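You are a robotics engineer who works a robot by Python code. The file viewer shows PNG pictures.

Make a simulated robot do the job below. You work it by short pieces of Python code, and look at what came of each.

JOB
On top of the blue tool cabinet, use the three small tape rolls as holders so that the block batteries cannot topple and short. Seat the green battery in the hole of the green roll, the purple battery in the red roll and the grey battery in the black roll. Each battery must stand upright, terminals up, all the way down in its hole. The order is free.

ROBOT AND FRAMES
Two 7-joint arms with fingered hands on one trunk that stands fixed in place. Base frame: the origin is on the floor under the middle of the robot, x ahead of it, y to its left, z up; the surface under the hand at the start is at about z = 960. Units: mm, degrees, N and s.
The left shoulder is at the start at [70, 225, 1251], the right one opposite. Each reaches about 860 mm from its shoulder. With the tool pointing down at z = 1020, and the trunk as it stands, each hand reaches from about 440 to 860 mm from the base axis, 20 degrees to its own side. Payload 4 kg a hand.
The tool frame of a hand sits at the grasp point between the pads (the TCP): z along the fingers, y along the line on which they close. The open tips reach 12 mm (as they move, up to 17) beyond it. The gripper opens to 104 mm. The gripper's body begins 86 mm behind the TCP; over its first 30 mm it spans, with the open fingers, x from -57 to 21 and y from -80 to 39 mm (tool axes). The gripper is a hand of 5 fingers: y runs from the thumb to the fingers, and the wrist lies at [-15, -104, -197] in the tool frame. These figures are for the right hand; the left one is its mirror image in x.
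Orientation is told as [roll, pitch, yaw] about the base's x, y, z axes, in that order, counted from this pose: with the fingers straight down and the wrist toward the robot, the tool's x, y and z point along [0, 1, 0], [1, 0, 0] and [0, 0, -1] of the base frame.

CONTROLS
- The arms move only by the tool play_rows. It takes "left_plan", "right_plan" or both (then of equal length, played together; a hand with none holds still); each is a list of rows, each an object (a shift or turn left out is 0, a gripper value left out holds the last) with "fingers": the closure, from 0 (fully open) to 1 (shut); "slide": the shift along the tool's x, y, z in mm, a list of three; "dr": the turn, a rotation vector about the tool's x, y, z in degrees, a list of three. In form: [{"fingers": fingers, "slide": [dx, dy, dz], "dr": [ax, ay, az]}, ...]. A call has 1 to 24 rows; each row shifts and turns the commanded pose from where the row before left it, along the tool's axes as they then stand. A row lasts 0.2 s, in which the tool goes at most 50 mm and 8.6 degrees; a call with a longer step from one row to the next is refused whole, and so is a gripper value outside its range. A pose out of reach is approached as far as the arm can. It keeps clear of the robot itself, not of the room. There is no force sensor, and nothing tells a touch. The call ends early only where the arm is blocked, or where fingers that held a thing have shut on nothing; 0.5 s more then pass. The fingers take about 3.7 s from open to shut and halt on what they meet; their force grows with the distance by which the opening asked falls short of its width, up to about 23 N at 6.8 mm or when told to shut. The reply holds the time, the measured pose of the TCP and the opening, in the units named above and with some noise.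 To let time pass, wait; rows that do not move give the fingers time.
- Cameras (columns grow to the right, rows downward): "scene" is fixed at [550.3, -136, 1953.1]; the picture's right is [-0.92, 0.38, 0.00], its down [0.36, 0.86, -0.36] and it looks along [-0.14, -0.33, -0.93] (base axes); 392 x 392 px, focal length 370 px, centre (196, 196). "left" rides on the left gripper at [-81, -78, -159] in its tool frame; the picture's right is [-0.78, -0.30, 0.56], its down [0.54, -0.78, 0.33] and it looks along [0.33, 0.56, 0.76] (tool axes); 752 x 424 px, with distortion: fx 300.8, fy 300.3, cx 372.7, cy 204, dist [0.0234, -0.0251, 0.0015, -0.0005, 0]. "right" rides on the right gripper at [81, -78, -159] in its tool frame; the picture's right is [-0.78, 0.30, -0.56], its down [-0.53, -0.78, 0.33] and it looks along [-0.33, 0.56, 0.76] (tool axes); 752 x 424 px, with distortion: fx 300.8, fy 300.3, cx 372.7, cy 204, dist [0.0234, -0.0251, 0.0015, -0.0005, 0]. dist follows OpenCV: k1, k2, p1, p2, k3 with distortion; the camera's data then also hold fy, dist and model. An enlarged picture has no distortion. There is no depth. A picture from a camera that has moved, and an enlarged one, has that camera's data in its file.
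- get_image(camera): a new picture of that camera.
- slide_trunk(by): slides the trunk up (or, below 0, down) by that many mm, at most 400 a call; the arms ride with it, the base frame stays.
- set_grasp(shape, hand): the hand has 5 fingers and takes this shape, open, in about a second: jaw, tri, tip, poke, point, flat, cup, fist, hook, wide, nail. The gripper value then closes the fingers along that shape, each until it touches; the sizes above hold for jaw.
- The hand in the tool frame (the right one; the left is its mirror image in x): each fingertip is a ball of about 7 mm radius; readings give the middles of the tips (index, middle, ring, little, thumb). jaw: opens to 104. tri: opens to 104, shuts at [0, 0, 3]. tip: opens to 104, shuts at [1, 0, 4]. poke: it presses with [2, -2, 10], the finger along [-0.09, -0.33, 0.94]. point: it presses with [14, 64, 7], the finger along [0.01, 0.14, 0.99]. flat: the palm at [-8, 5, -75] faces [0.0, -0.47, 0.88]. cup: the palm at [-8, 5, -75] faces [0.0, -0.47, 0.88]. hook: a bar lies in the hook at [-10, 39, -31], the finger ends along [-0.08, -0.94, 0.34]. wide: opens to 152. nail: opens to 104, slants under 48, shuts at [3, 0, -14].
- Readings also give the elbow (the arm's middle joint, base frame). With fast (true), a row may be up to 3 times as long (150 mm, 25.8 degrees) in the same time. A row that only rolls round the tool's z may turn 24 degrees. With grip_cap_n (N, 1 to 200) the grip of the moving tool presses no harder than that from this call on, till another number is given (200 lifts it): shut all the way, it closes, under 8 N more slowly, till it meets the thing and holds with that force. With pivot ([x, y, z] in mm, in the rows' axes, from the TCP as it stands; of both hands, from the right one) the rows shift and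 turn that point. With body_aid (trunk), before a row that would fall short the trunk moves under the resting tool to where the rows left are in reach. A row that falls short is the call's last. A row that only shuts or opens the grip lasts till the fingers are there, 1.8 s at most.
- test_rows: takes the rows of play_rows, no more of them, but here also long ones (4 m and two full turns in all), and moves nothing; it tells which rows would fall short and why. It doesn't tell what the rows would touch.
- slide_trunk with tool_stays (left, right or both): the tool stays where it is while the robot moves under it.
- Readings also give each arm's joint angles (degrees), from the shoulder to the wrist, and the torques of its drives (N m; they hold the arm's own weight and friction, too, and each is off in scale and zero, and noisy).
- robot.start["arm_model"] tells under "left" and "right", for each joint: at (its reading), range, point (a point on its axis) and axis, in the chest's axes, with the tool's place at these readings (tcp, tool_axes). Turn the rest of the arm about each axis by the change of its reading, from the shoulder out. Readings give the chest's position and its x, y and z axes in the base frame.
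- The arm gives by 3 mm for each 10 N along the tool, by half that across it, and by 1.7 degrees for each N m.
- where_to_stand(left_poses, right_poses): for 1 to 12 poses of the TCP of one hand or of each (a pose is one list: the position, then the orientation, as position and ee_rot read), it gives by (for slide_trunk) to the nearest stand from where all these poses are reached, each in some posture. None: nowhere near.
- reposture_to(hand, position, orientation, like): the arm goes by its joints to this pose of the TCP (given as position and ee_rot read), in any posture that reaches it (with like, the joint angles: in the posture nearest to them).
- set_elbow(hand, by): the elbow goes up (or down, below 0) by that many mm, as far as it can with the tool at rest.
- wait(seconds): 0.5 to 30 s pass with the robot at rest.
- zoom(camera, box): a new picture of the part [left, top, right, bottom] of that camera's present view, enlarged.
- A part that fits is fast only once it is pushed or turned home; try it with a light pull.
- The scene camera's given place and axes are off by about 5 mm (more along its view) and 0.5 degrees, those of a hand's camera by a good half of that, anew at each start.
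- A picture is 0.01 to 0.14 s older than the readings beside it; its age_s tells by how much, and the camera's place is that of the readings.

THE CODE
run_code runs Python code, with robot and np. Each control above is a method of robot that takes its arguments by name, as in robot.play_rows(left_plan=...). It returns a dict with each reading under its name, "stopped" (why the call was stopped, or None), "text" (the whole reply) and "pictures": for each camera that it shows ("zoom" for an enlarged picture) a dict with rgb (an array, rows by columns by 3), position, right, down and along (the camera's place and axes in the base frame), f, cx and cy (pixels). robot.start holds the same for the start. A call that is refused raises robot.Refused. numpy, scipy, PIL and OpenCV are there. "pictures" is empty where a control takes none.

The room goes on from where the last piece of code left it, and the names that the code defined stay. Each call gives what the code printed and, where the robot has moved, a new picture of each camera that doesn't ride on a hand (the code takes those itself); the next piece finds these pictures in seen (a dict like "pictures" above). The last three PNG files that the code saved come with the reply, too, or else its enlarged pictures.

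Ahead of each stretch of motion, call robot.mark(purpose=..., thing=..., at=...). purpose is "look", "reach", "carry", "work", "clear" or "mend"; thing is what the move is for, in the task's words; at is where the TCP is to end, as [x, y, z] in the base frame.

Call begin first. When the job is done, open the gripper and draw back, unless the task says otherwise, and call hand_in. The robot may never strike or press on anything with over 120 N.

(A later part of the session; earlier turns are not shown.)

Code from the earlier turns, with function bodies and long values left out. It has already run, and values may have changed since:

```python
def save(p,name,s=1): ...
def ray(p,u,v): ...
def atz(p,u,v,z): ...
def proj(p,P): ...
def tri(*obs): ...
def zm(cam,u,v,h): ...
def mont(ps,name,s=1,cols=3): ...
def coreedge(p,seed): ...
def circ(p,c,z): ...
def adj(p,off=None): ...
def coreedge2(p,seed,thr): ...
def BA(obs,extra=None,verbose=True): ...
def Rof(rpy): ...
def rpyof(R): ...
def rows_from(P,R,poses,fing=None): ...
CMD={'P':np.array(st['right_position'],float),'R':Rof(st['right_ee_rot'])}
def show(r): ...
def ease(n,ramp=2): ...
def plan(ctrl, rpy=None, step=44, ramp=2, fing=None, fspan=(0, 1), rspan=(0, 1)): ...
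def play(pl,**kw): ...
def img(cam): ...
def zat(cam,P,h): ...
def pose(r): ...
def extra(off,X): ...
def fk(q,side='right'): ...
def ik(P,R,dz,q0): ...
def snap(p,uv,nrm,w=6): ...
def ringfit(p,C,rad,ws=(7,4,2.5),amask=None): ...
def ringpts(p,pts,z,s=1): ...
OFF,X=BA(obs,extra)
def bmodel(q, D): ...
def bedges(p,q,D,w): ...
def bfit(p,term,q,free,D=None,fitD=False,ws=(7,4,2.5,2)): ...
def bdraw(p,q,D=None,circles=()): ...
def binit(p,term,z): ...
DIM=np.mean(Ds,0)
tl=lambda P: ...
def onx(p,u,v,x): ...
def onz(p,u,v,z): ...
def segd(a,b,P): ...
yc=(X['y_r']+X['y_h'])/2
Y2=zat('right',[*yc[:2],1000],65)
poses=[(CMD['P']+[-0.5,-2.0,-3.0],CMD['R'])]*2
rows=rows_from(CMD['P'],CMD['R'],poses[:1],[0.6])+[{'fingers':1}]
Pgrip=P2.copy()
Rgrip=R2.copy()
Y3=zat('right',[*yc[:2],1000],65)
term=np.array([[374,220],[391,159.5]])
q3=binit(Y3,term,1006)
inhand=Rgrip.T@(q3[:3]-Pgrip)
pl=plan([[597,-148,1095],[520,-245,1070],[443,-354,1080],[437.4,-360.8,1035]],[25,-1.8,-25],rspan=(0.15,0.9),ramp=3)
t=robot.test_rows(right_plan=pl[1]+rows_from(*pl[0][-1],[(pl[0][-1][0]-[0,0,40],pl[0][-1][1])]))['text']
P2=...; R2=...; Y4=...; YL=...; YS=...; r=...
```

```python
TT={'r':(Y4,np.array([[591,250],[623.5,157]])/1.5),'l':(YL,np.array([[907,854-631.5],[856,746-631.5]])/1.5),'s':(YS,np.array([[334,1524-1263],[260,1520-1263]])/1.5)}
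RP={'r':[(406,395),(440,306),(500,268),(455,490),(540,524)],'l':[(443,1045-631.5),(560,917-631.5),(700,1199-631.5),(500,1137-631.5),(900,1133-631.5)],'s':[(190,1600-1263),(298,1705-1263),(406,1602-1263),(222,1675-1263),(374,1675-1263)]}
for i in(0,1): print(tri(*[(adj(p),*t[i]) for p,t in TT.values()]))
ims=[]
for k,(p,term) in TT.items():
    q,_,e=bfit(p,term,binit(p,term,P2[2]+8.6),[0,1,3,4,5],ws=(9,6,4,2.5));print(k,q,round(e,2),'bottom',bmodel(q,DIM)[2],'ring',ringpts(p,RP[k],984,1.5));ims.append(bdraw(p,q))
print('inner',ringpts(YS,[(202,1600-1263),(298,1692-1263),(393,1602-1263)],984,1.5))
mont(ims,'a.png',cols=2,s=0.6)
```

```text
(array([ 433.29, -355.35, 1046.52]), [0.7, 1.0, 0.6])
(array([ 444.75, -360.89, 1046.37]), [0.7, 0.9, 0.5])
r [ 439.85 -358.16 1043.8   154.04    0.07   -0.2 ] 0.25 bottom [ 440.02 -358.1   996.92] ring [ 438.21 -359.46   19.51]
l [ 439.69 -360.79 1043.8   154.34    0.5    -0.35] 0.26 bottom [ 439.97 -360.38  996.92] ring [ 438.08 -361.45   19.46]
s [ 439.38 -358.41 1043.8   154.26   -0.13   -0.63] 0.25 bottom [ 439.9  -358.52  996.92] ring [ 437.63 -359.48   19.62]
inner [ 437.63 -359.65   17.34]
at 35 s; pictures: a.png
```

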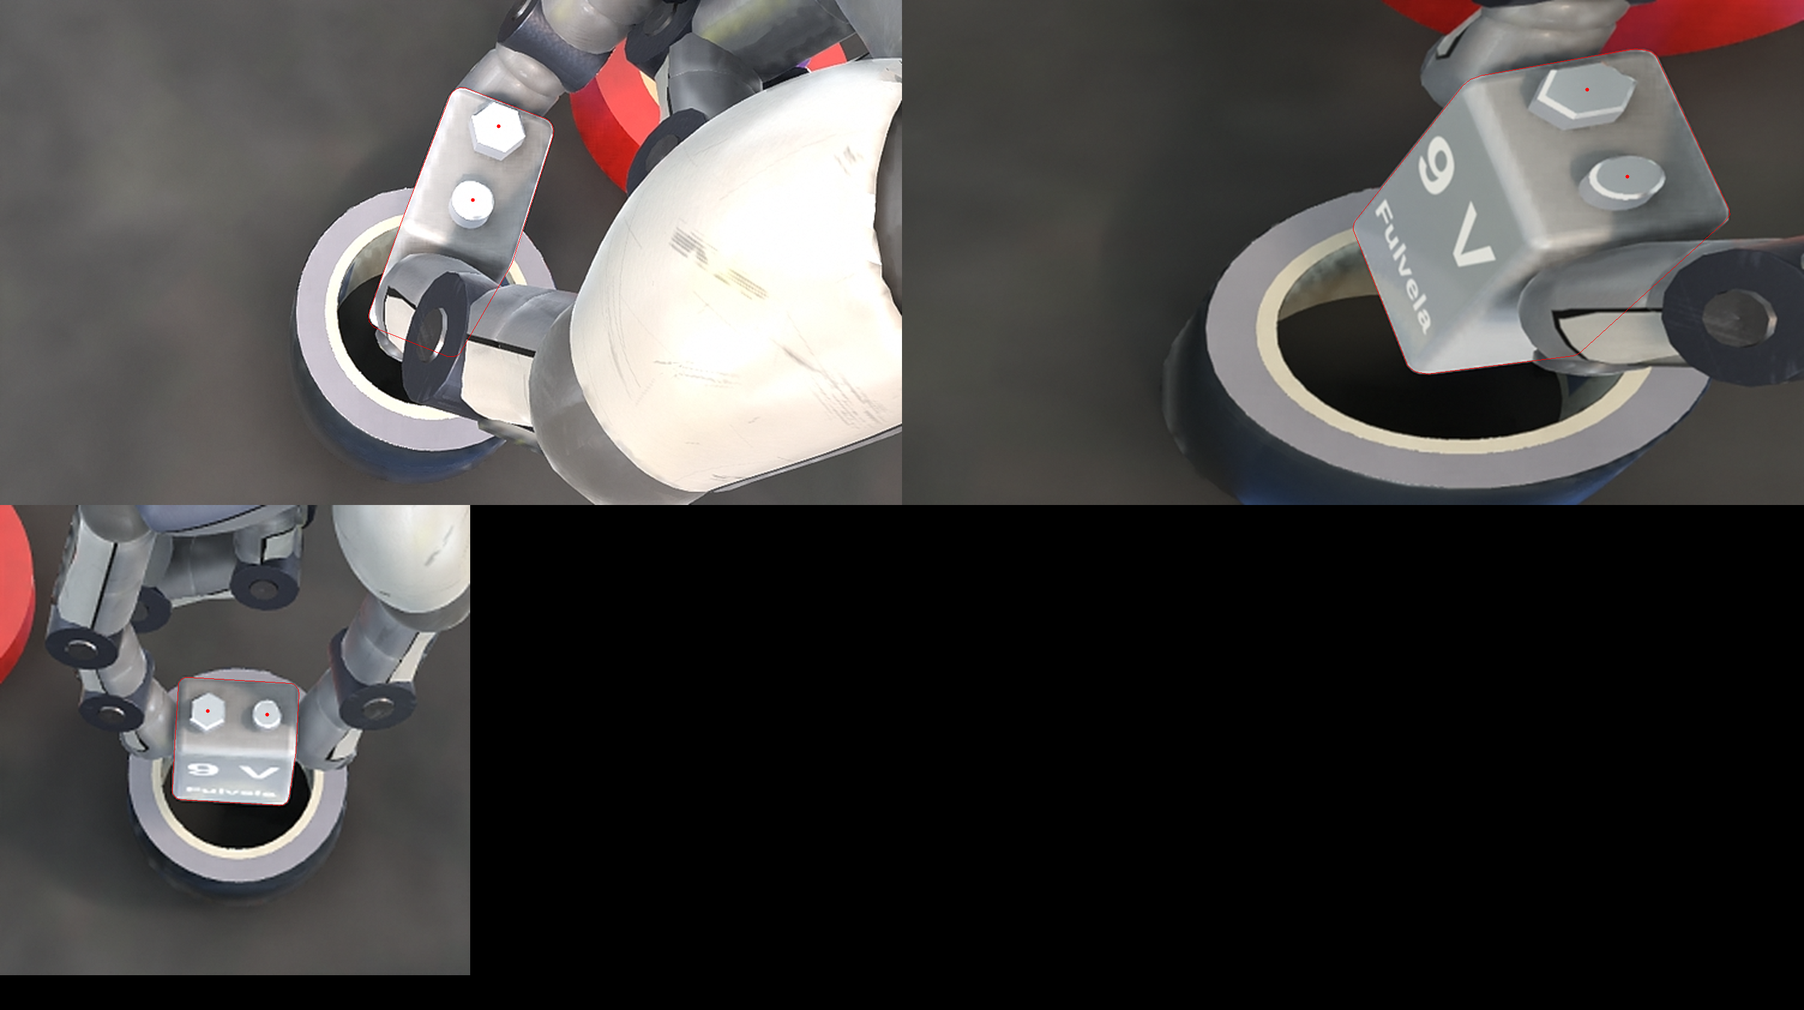

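```python
xy=CMD['P'][:2]+[-1.8,-0.9];Rk=CMD['R']
poses=[(np.r_[xy,z],Rk) for z in(1029,1019.5,1009,1000.5,996.8)]
r=play((poses,rows_from(CMD['P'],Rk,poses)));P2,R2=pose(r)
Y5=zat('right',P2+[0,0,-10],62);YS=zat('scene',P2+[0,0,-5],20);YL=zat('left',P2+[0,0,-5],35)
mont([Y5,YL,YS],'b.png',cols=1,s=1.5)
```

```text
5 rows; cmd [ 435.6 -361.7  996.8] [ 25.   -1.8 -25. ]
t 36.7 stopped None pos [435.6, -361.3, 997.7] rot [25.4, -2.2, -25.0] open 23.2
 tips [[0.9, 17.5, 4.0], [-8.1, -2.2, -59.4], [-25.2, -3.9, -64.9], [-37.3, -6.4, -70.2], [-0.3, -18.5, 2.9]] 
 joints [-27.6, 61.7, 28.9, 132.9, 51.9, -63.2, 61.7] elbow [20.3, -519.5, 1089.2] 
 tq [2.9, 8.9, 4.63, 2.03, -0.38, 0.42, -0.13] chest [-0.1, -0.3, 1230.1] left [435.7, -71.4, 1255.8]
at 37 s; pictures: scene, b.png
```

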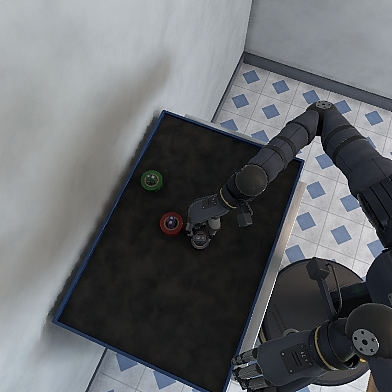

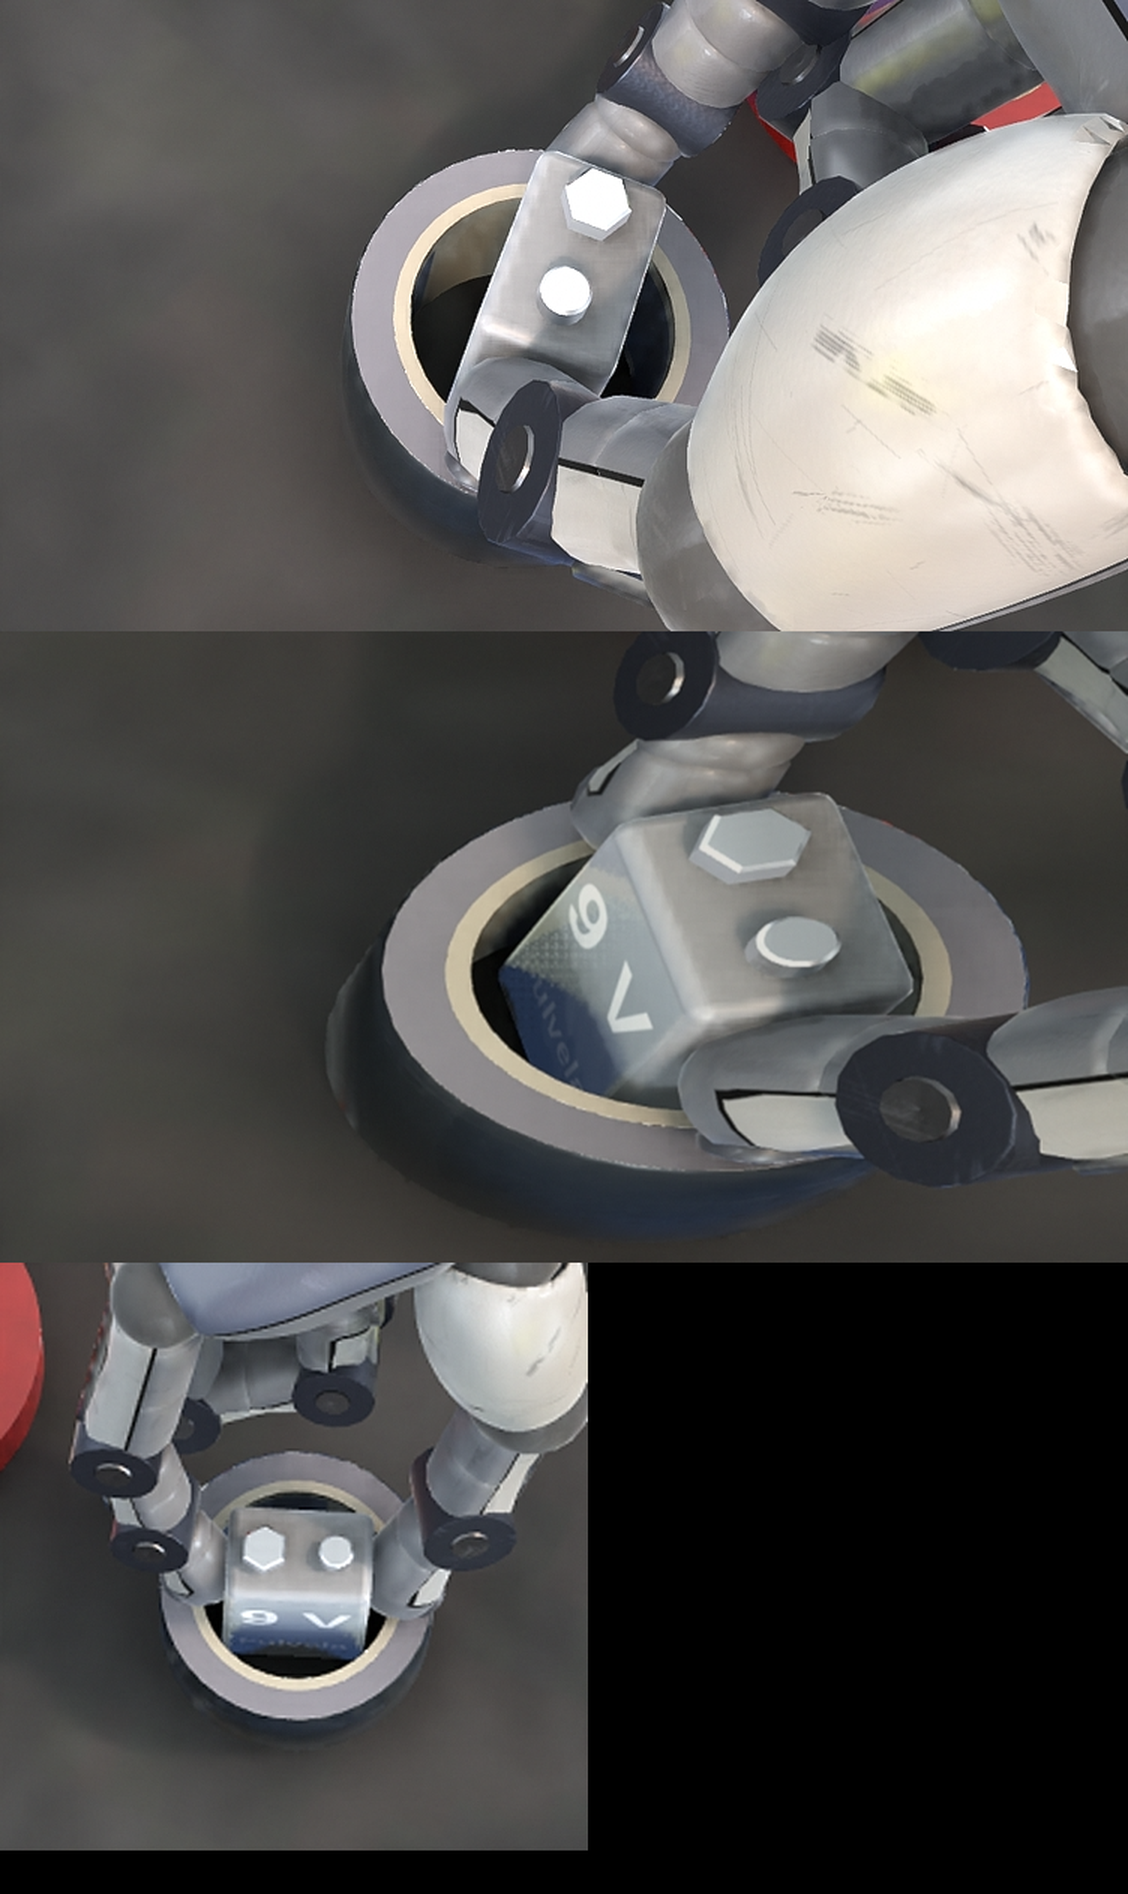

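```python
pl=plan([[433,-367,1075],[420,-415,1150]],ramp=3,fing=0.0,fspan=(0.34,1))
pl=(pl[0],[{'fingers':0.6}]+pl[1])
t=robot.test_rows(right_plan=pl[1])['text'];print(t);assert t.startswith('every')
robot.mark(purpose='clear',thing='grey battery',at=[420,-415,1150])
r=play(pl)
F={k:zat('scene',X[k]+[0,0,10],18) for k in('gr','rr','kr')};FR={k:zat('right',X[k]+[0,0,10],40) for k in('gr','rr','kr')}
mont(list(F.values()),'a.png',s=1.3);mont(list(FR.values())+[img('right')],'b.png',cols=2)
FL={k:zat('left',X[k]+[0,0,10],35) for k in('rr','kr')};mont(list(FL.values()),'c.png',cols=2)
```

```text
every row is in reach
right fingertips at the last pose, as now bent (base frame): [[436.0, -420.0, 1149.0], [402.0, -442.0, 1201.0], [393.0, -457.0, 1199.0], [385.0, -469.0, 1200.0], [403.0, -405.0, 1148.0]]
7 rows; cmd [ 420. -415. 1150.] [ 25.   -1.8 -25. ]
t 39.3 stopped None pos [418.9, -412.7, 1152.5] rot [25.4, -2.2, -25.0] open 94.4
 tips [[-0.4, 55.5, 2.8], [-7.4, -3.6, -47.3], [-25.8, -6.3, -54.3], [-35.4, -7.9, -62.0], [-0.5, -58.3, 2.5]] 
 joints [-20.4, 69.2, 54.5, 126.9, 78.0, -84.0, 53.4] elbow [44.2, -538.2, 1130.3] 
 tq [4.39, 11.48, 4.23, 0.22, -0.48, 0.61, 0.0] chest [-0.2, -0.3, 1230.8] left [435.5, -71.4, 1255.8]
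at 42 s; pictures: scene, a.png, b.png, c.png
```

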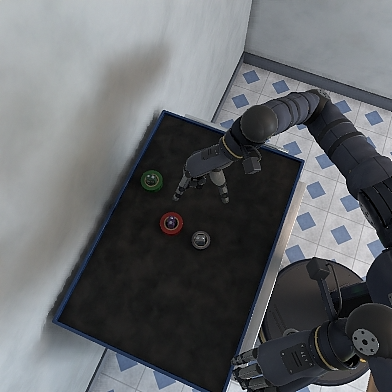

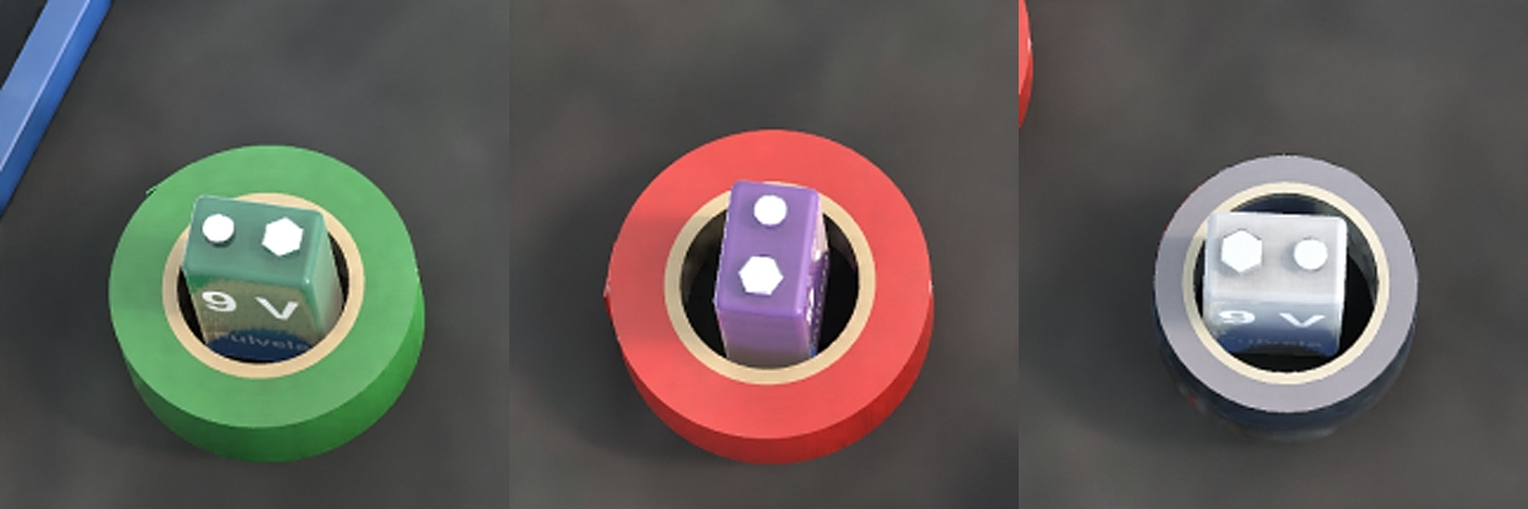

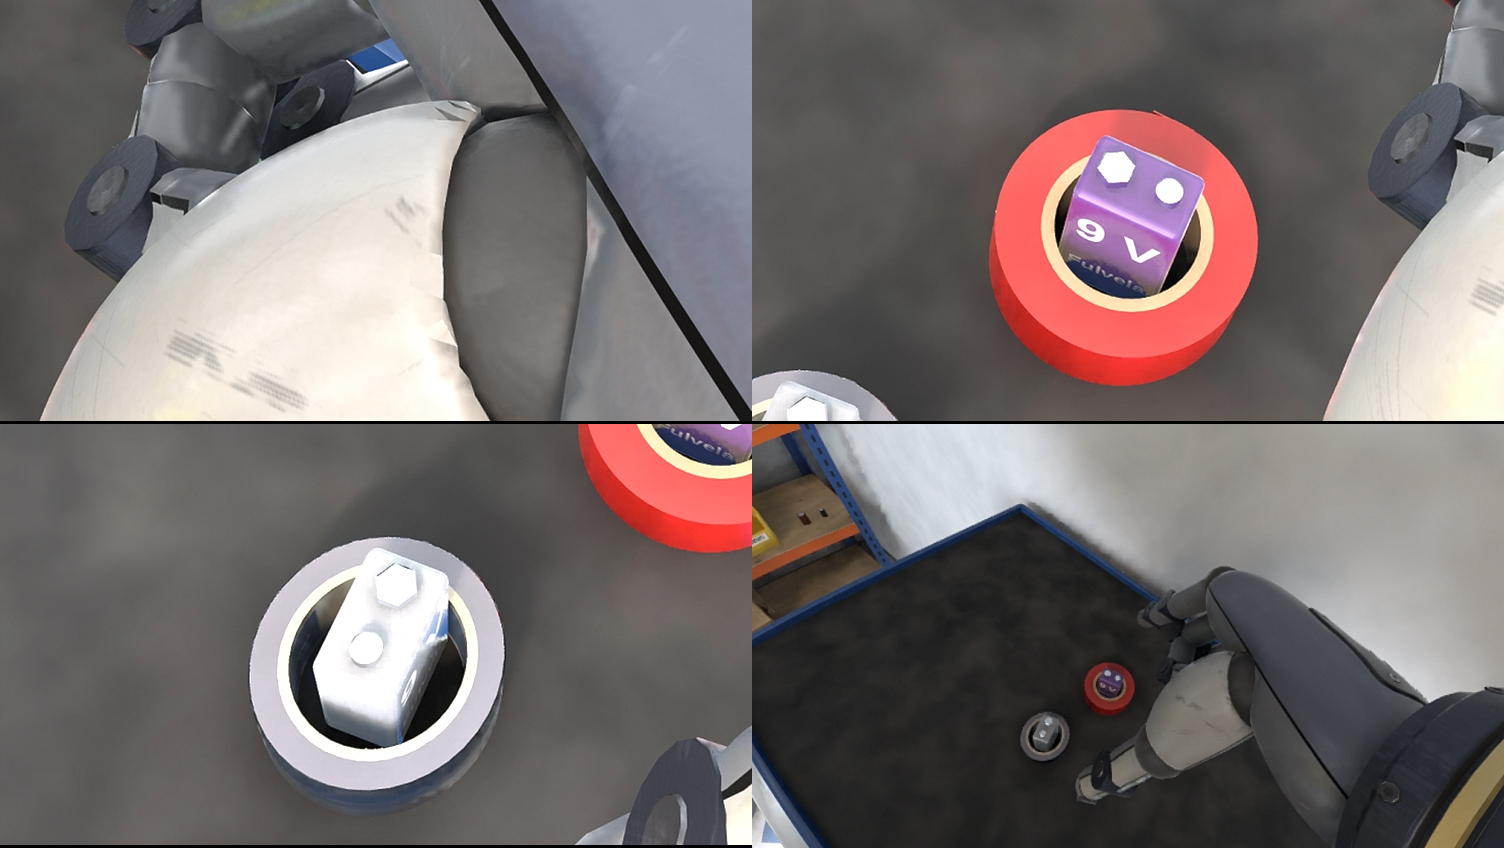

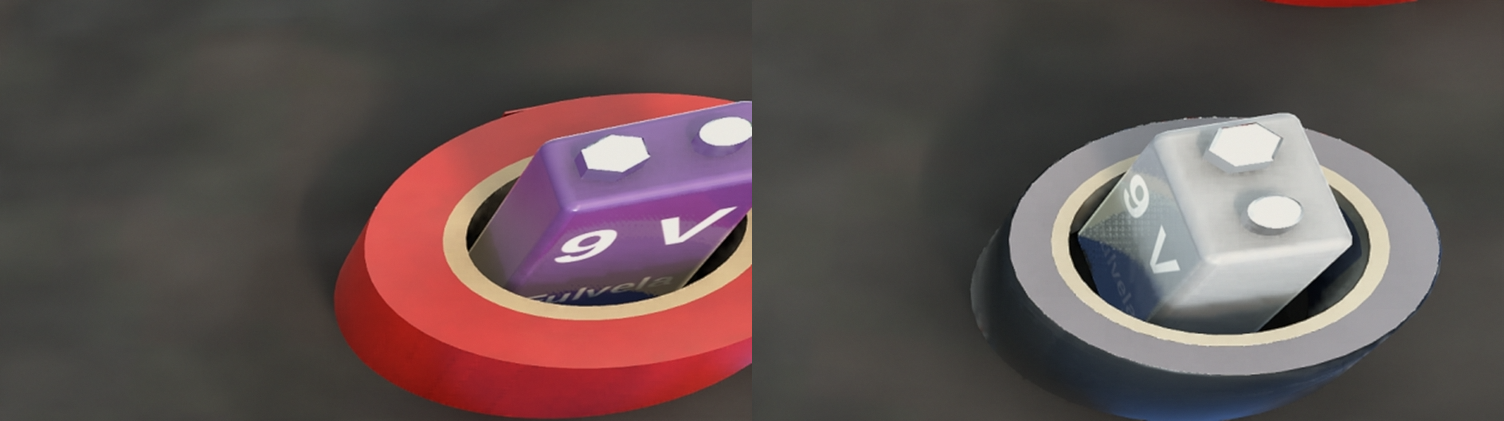

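```python
ts={'gr':np.array([[218,228],[282,237]])/1.3,'rr':np.array([[770.5,209.5],[761,274]])/1.3-[392,0],'kr':np.array([[1310,254],[1241,250]])/1.3-[784,0]}
tr={'rr':np.array([[1169.5-752,191],[1116-752,168]]),'kr':np.array([[366,648-424],[396,583-424]])}
for k in ts:
    q,_,e=bfit(F[k],ts[k],binit(F[k],ts[k],1005.8),[0,1,3,4,5]);print(k,'battery',q,'roll',ringfit(F[k],X[k],20.3 if k!='kr' else 19.5)[0],'was',X[k])
    if k in tr: print('  terminal z',[round(tri((adj(F[k]),*ts[k][i]),(adj(FR[k]),*tr[k][i]))[0][2],1) for i in(0,1)])
```

```text
gr battery [ 497.43 -573.76 1005.8   -31.25    1.36   -0.13] roll [ 497.61 -574.67   20.35] was [ 497.58 -575.14  978.3 ]
rr battery [ 490.95 -433.88 1005.8  -119.66   -1.03    0.37] roll [ 491.5  -434.53   20.37] was [ 491.42 -434.46  978.24]
  terminal z [np.float64(1006.2), np.float64(1006.0)]
kr battery [ 438.28 -359.75 1005.8   154.56    0.07    0.18] roll [ 436.26 -358.67   19.5 ] was [ 437.74 -359.55  983.97]
  terminal z [np.float64(1005.5), np.float64(1006.4)]
at 42 s; pictures: none, as the robot has not moved
```

Request:
hand_in()

```text
Handed in.
```

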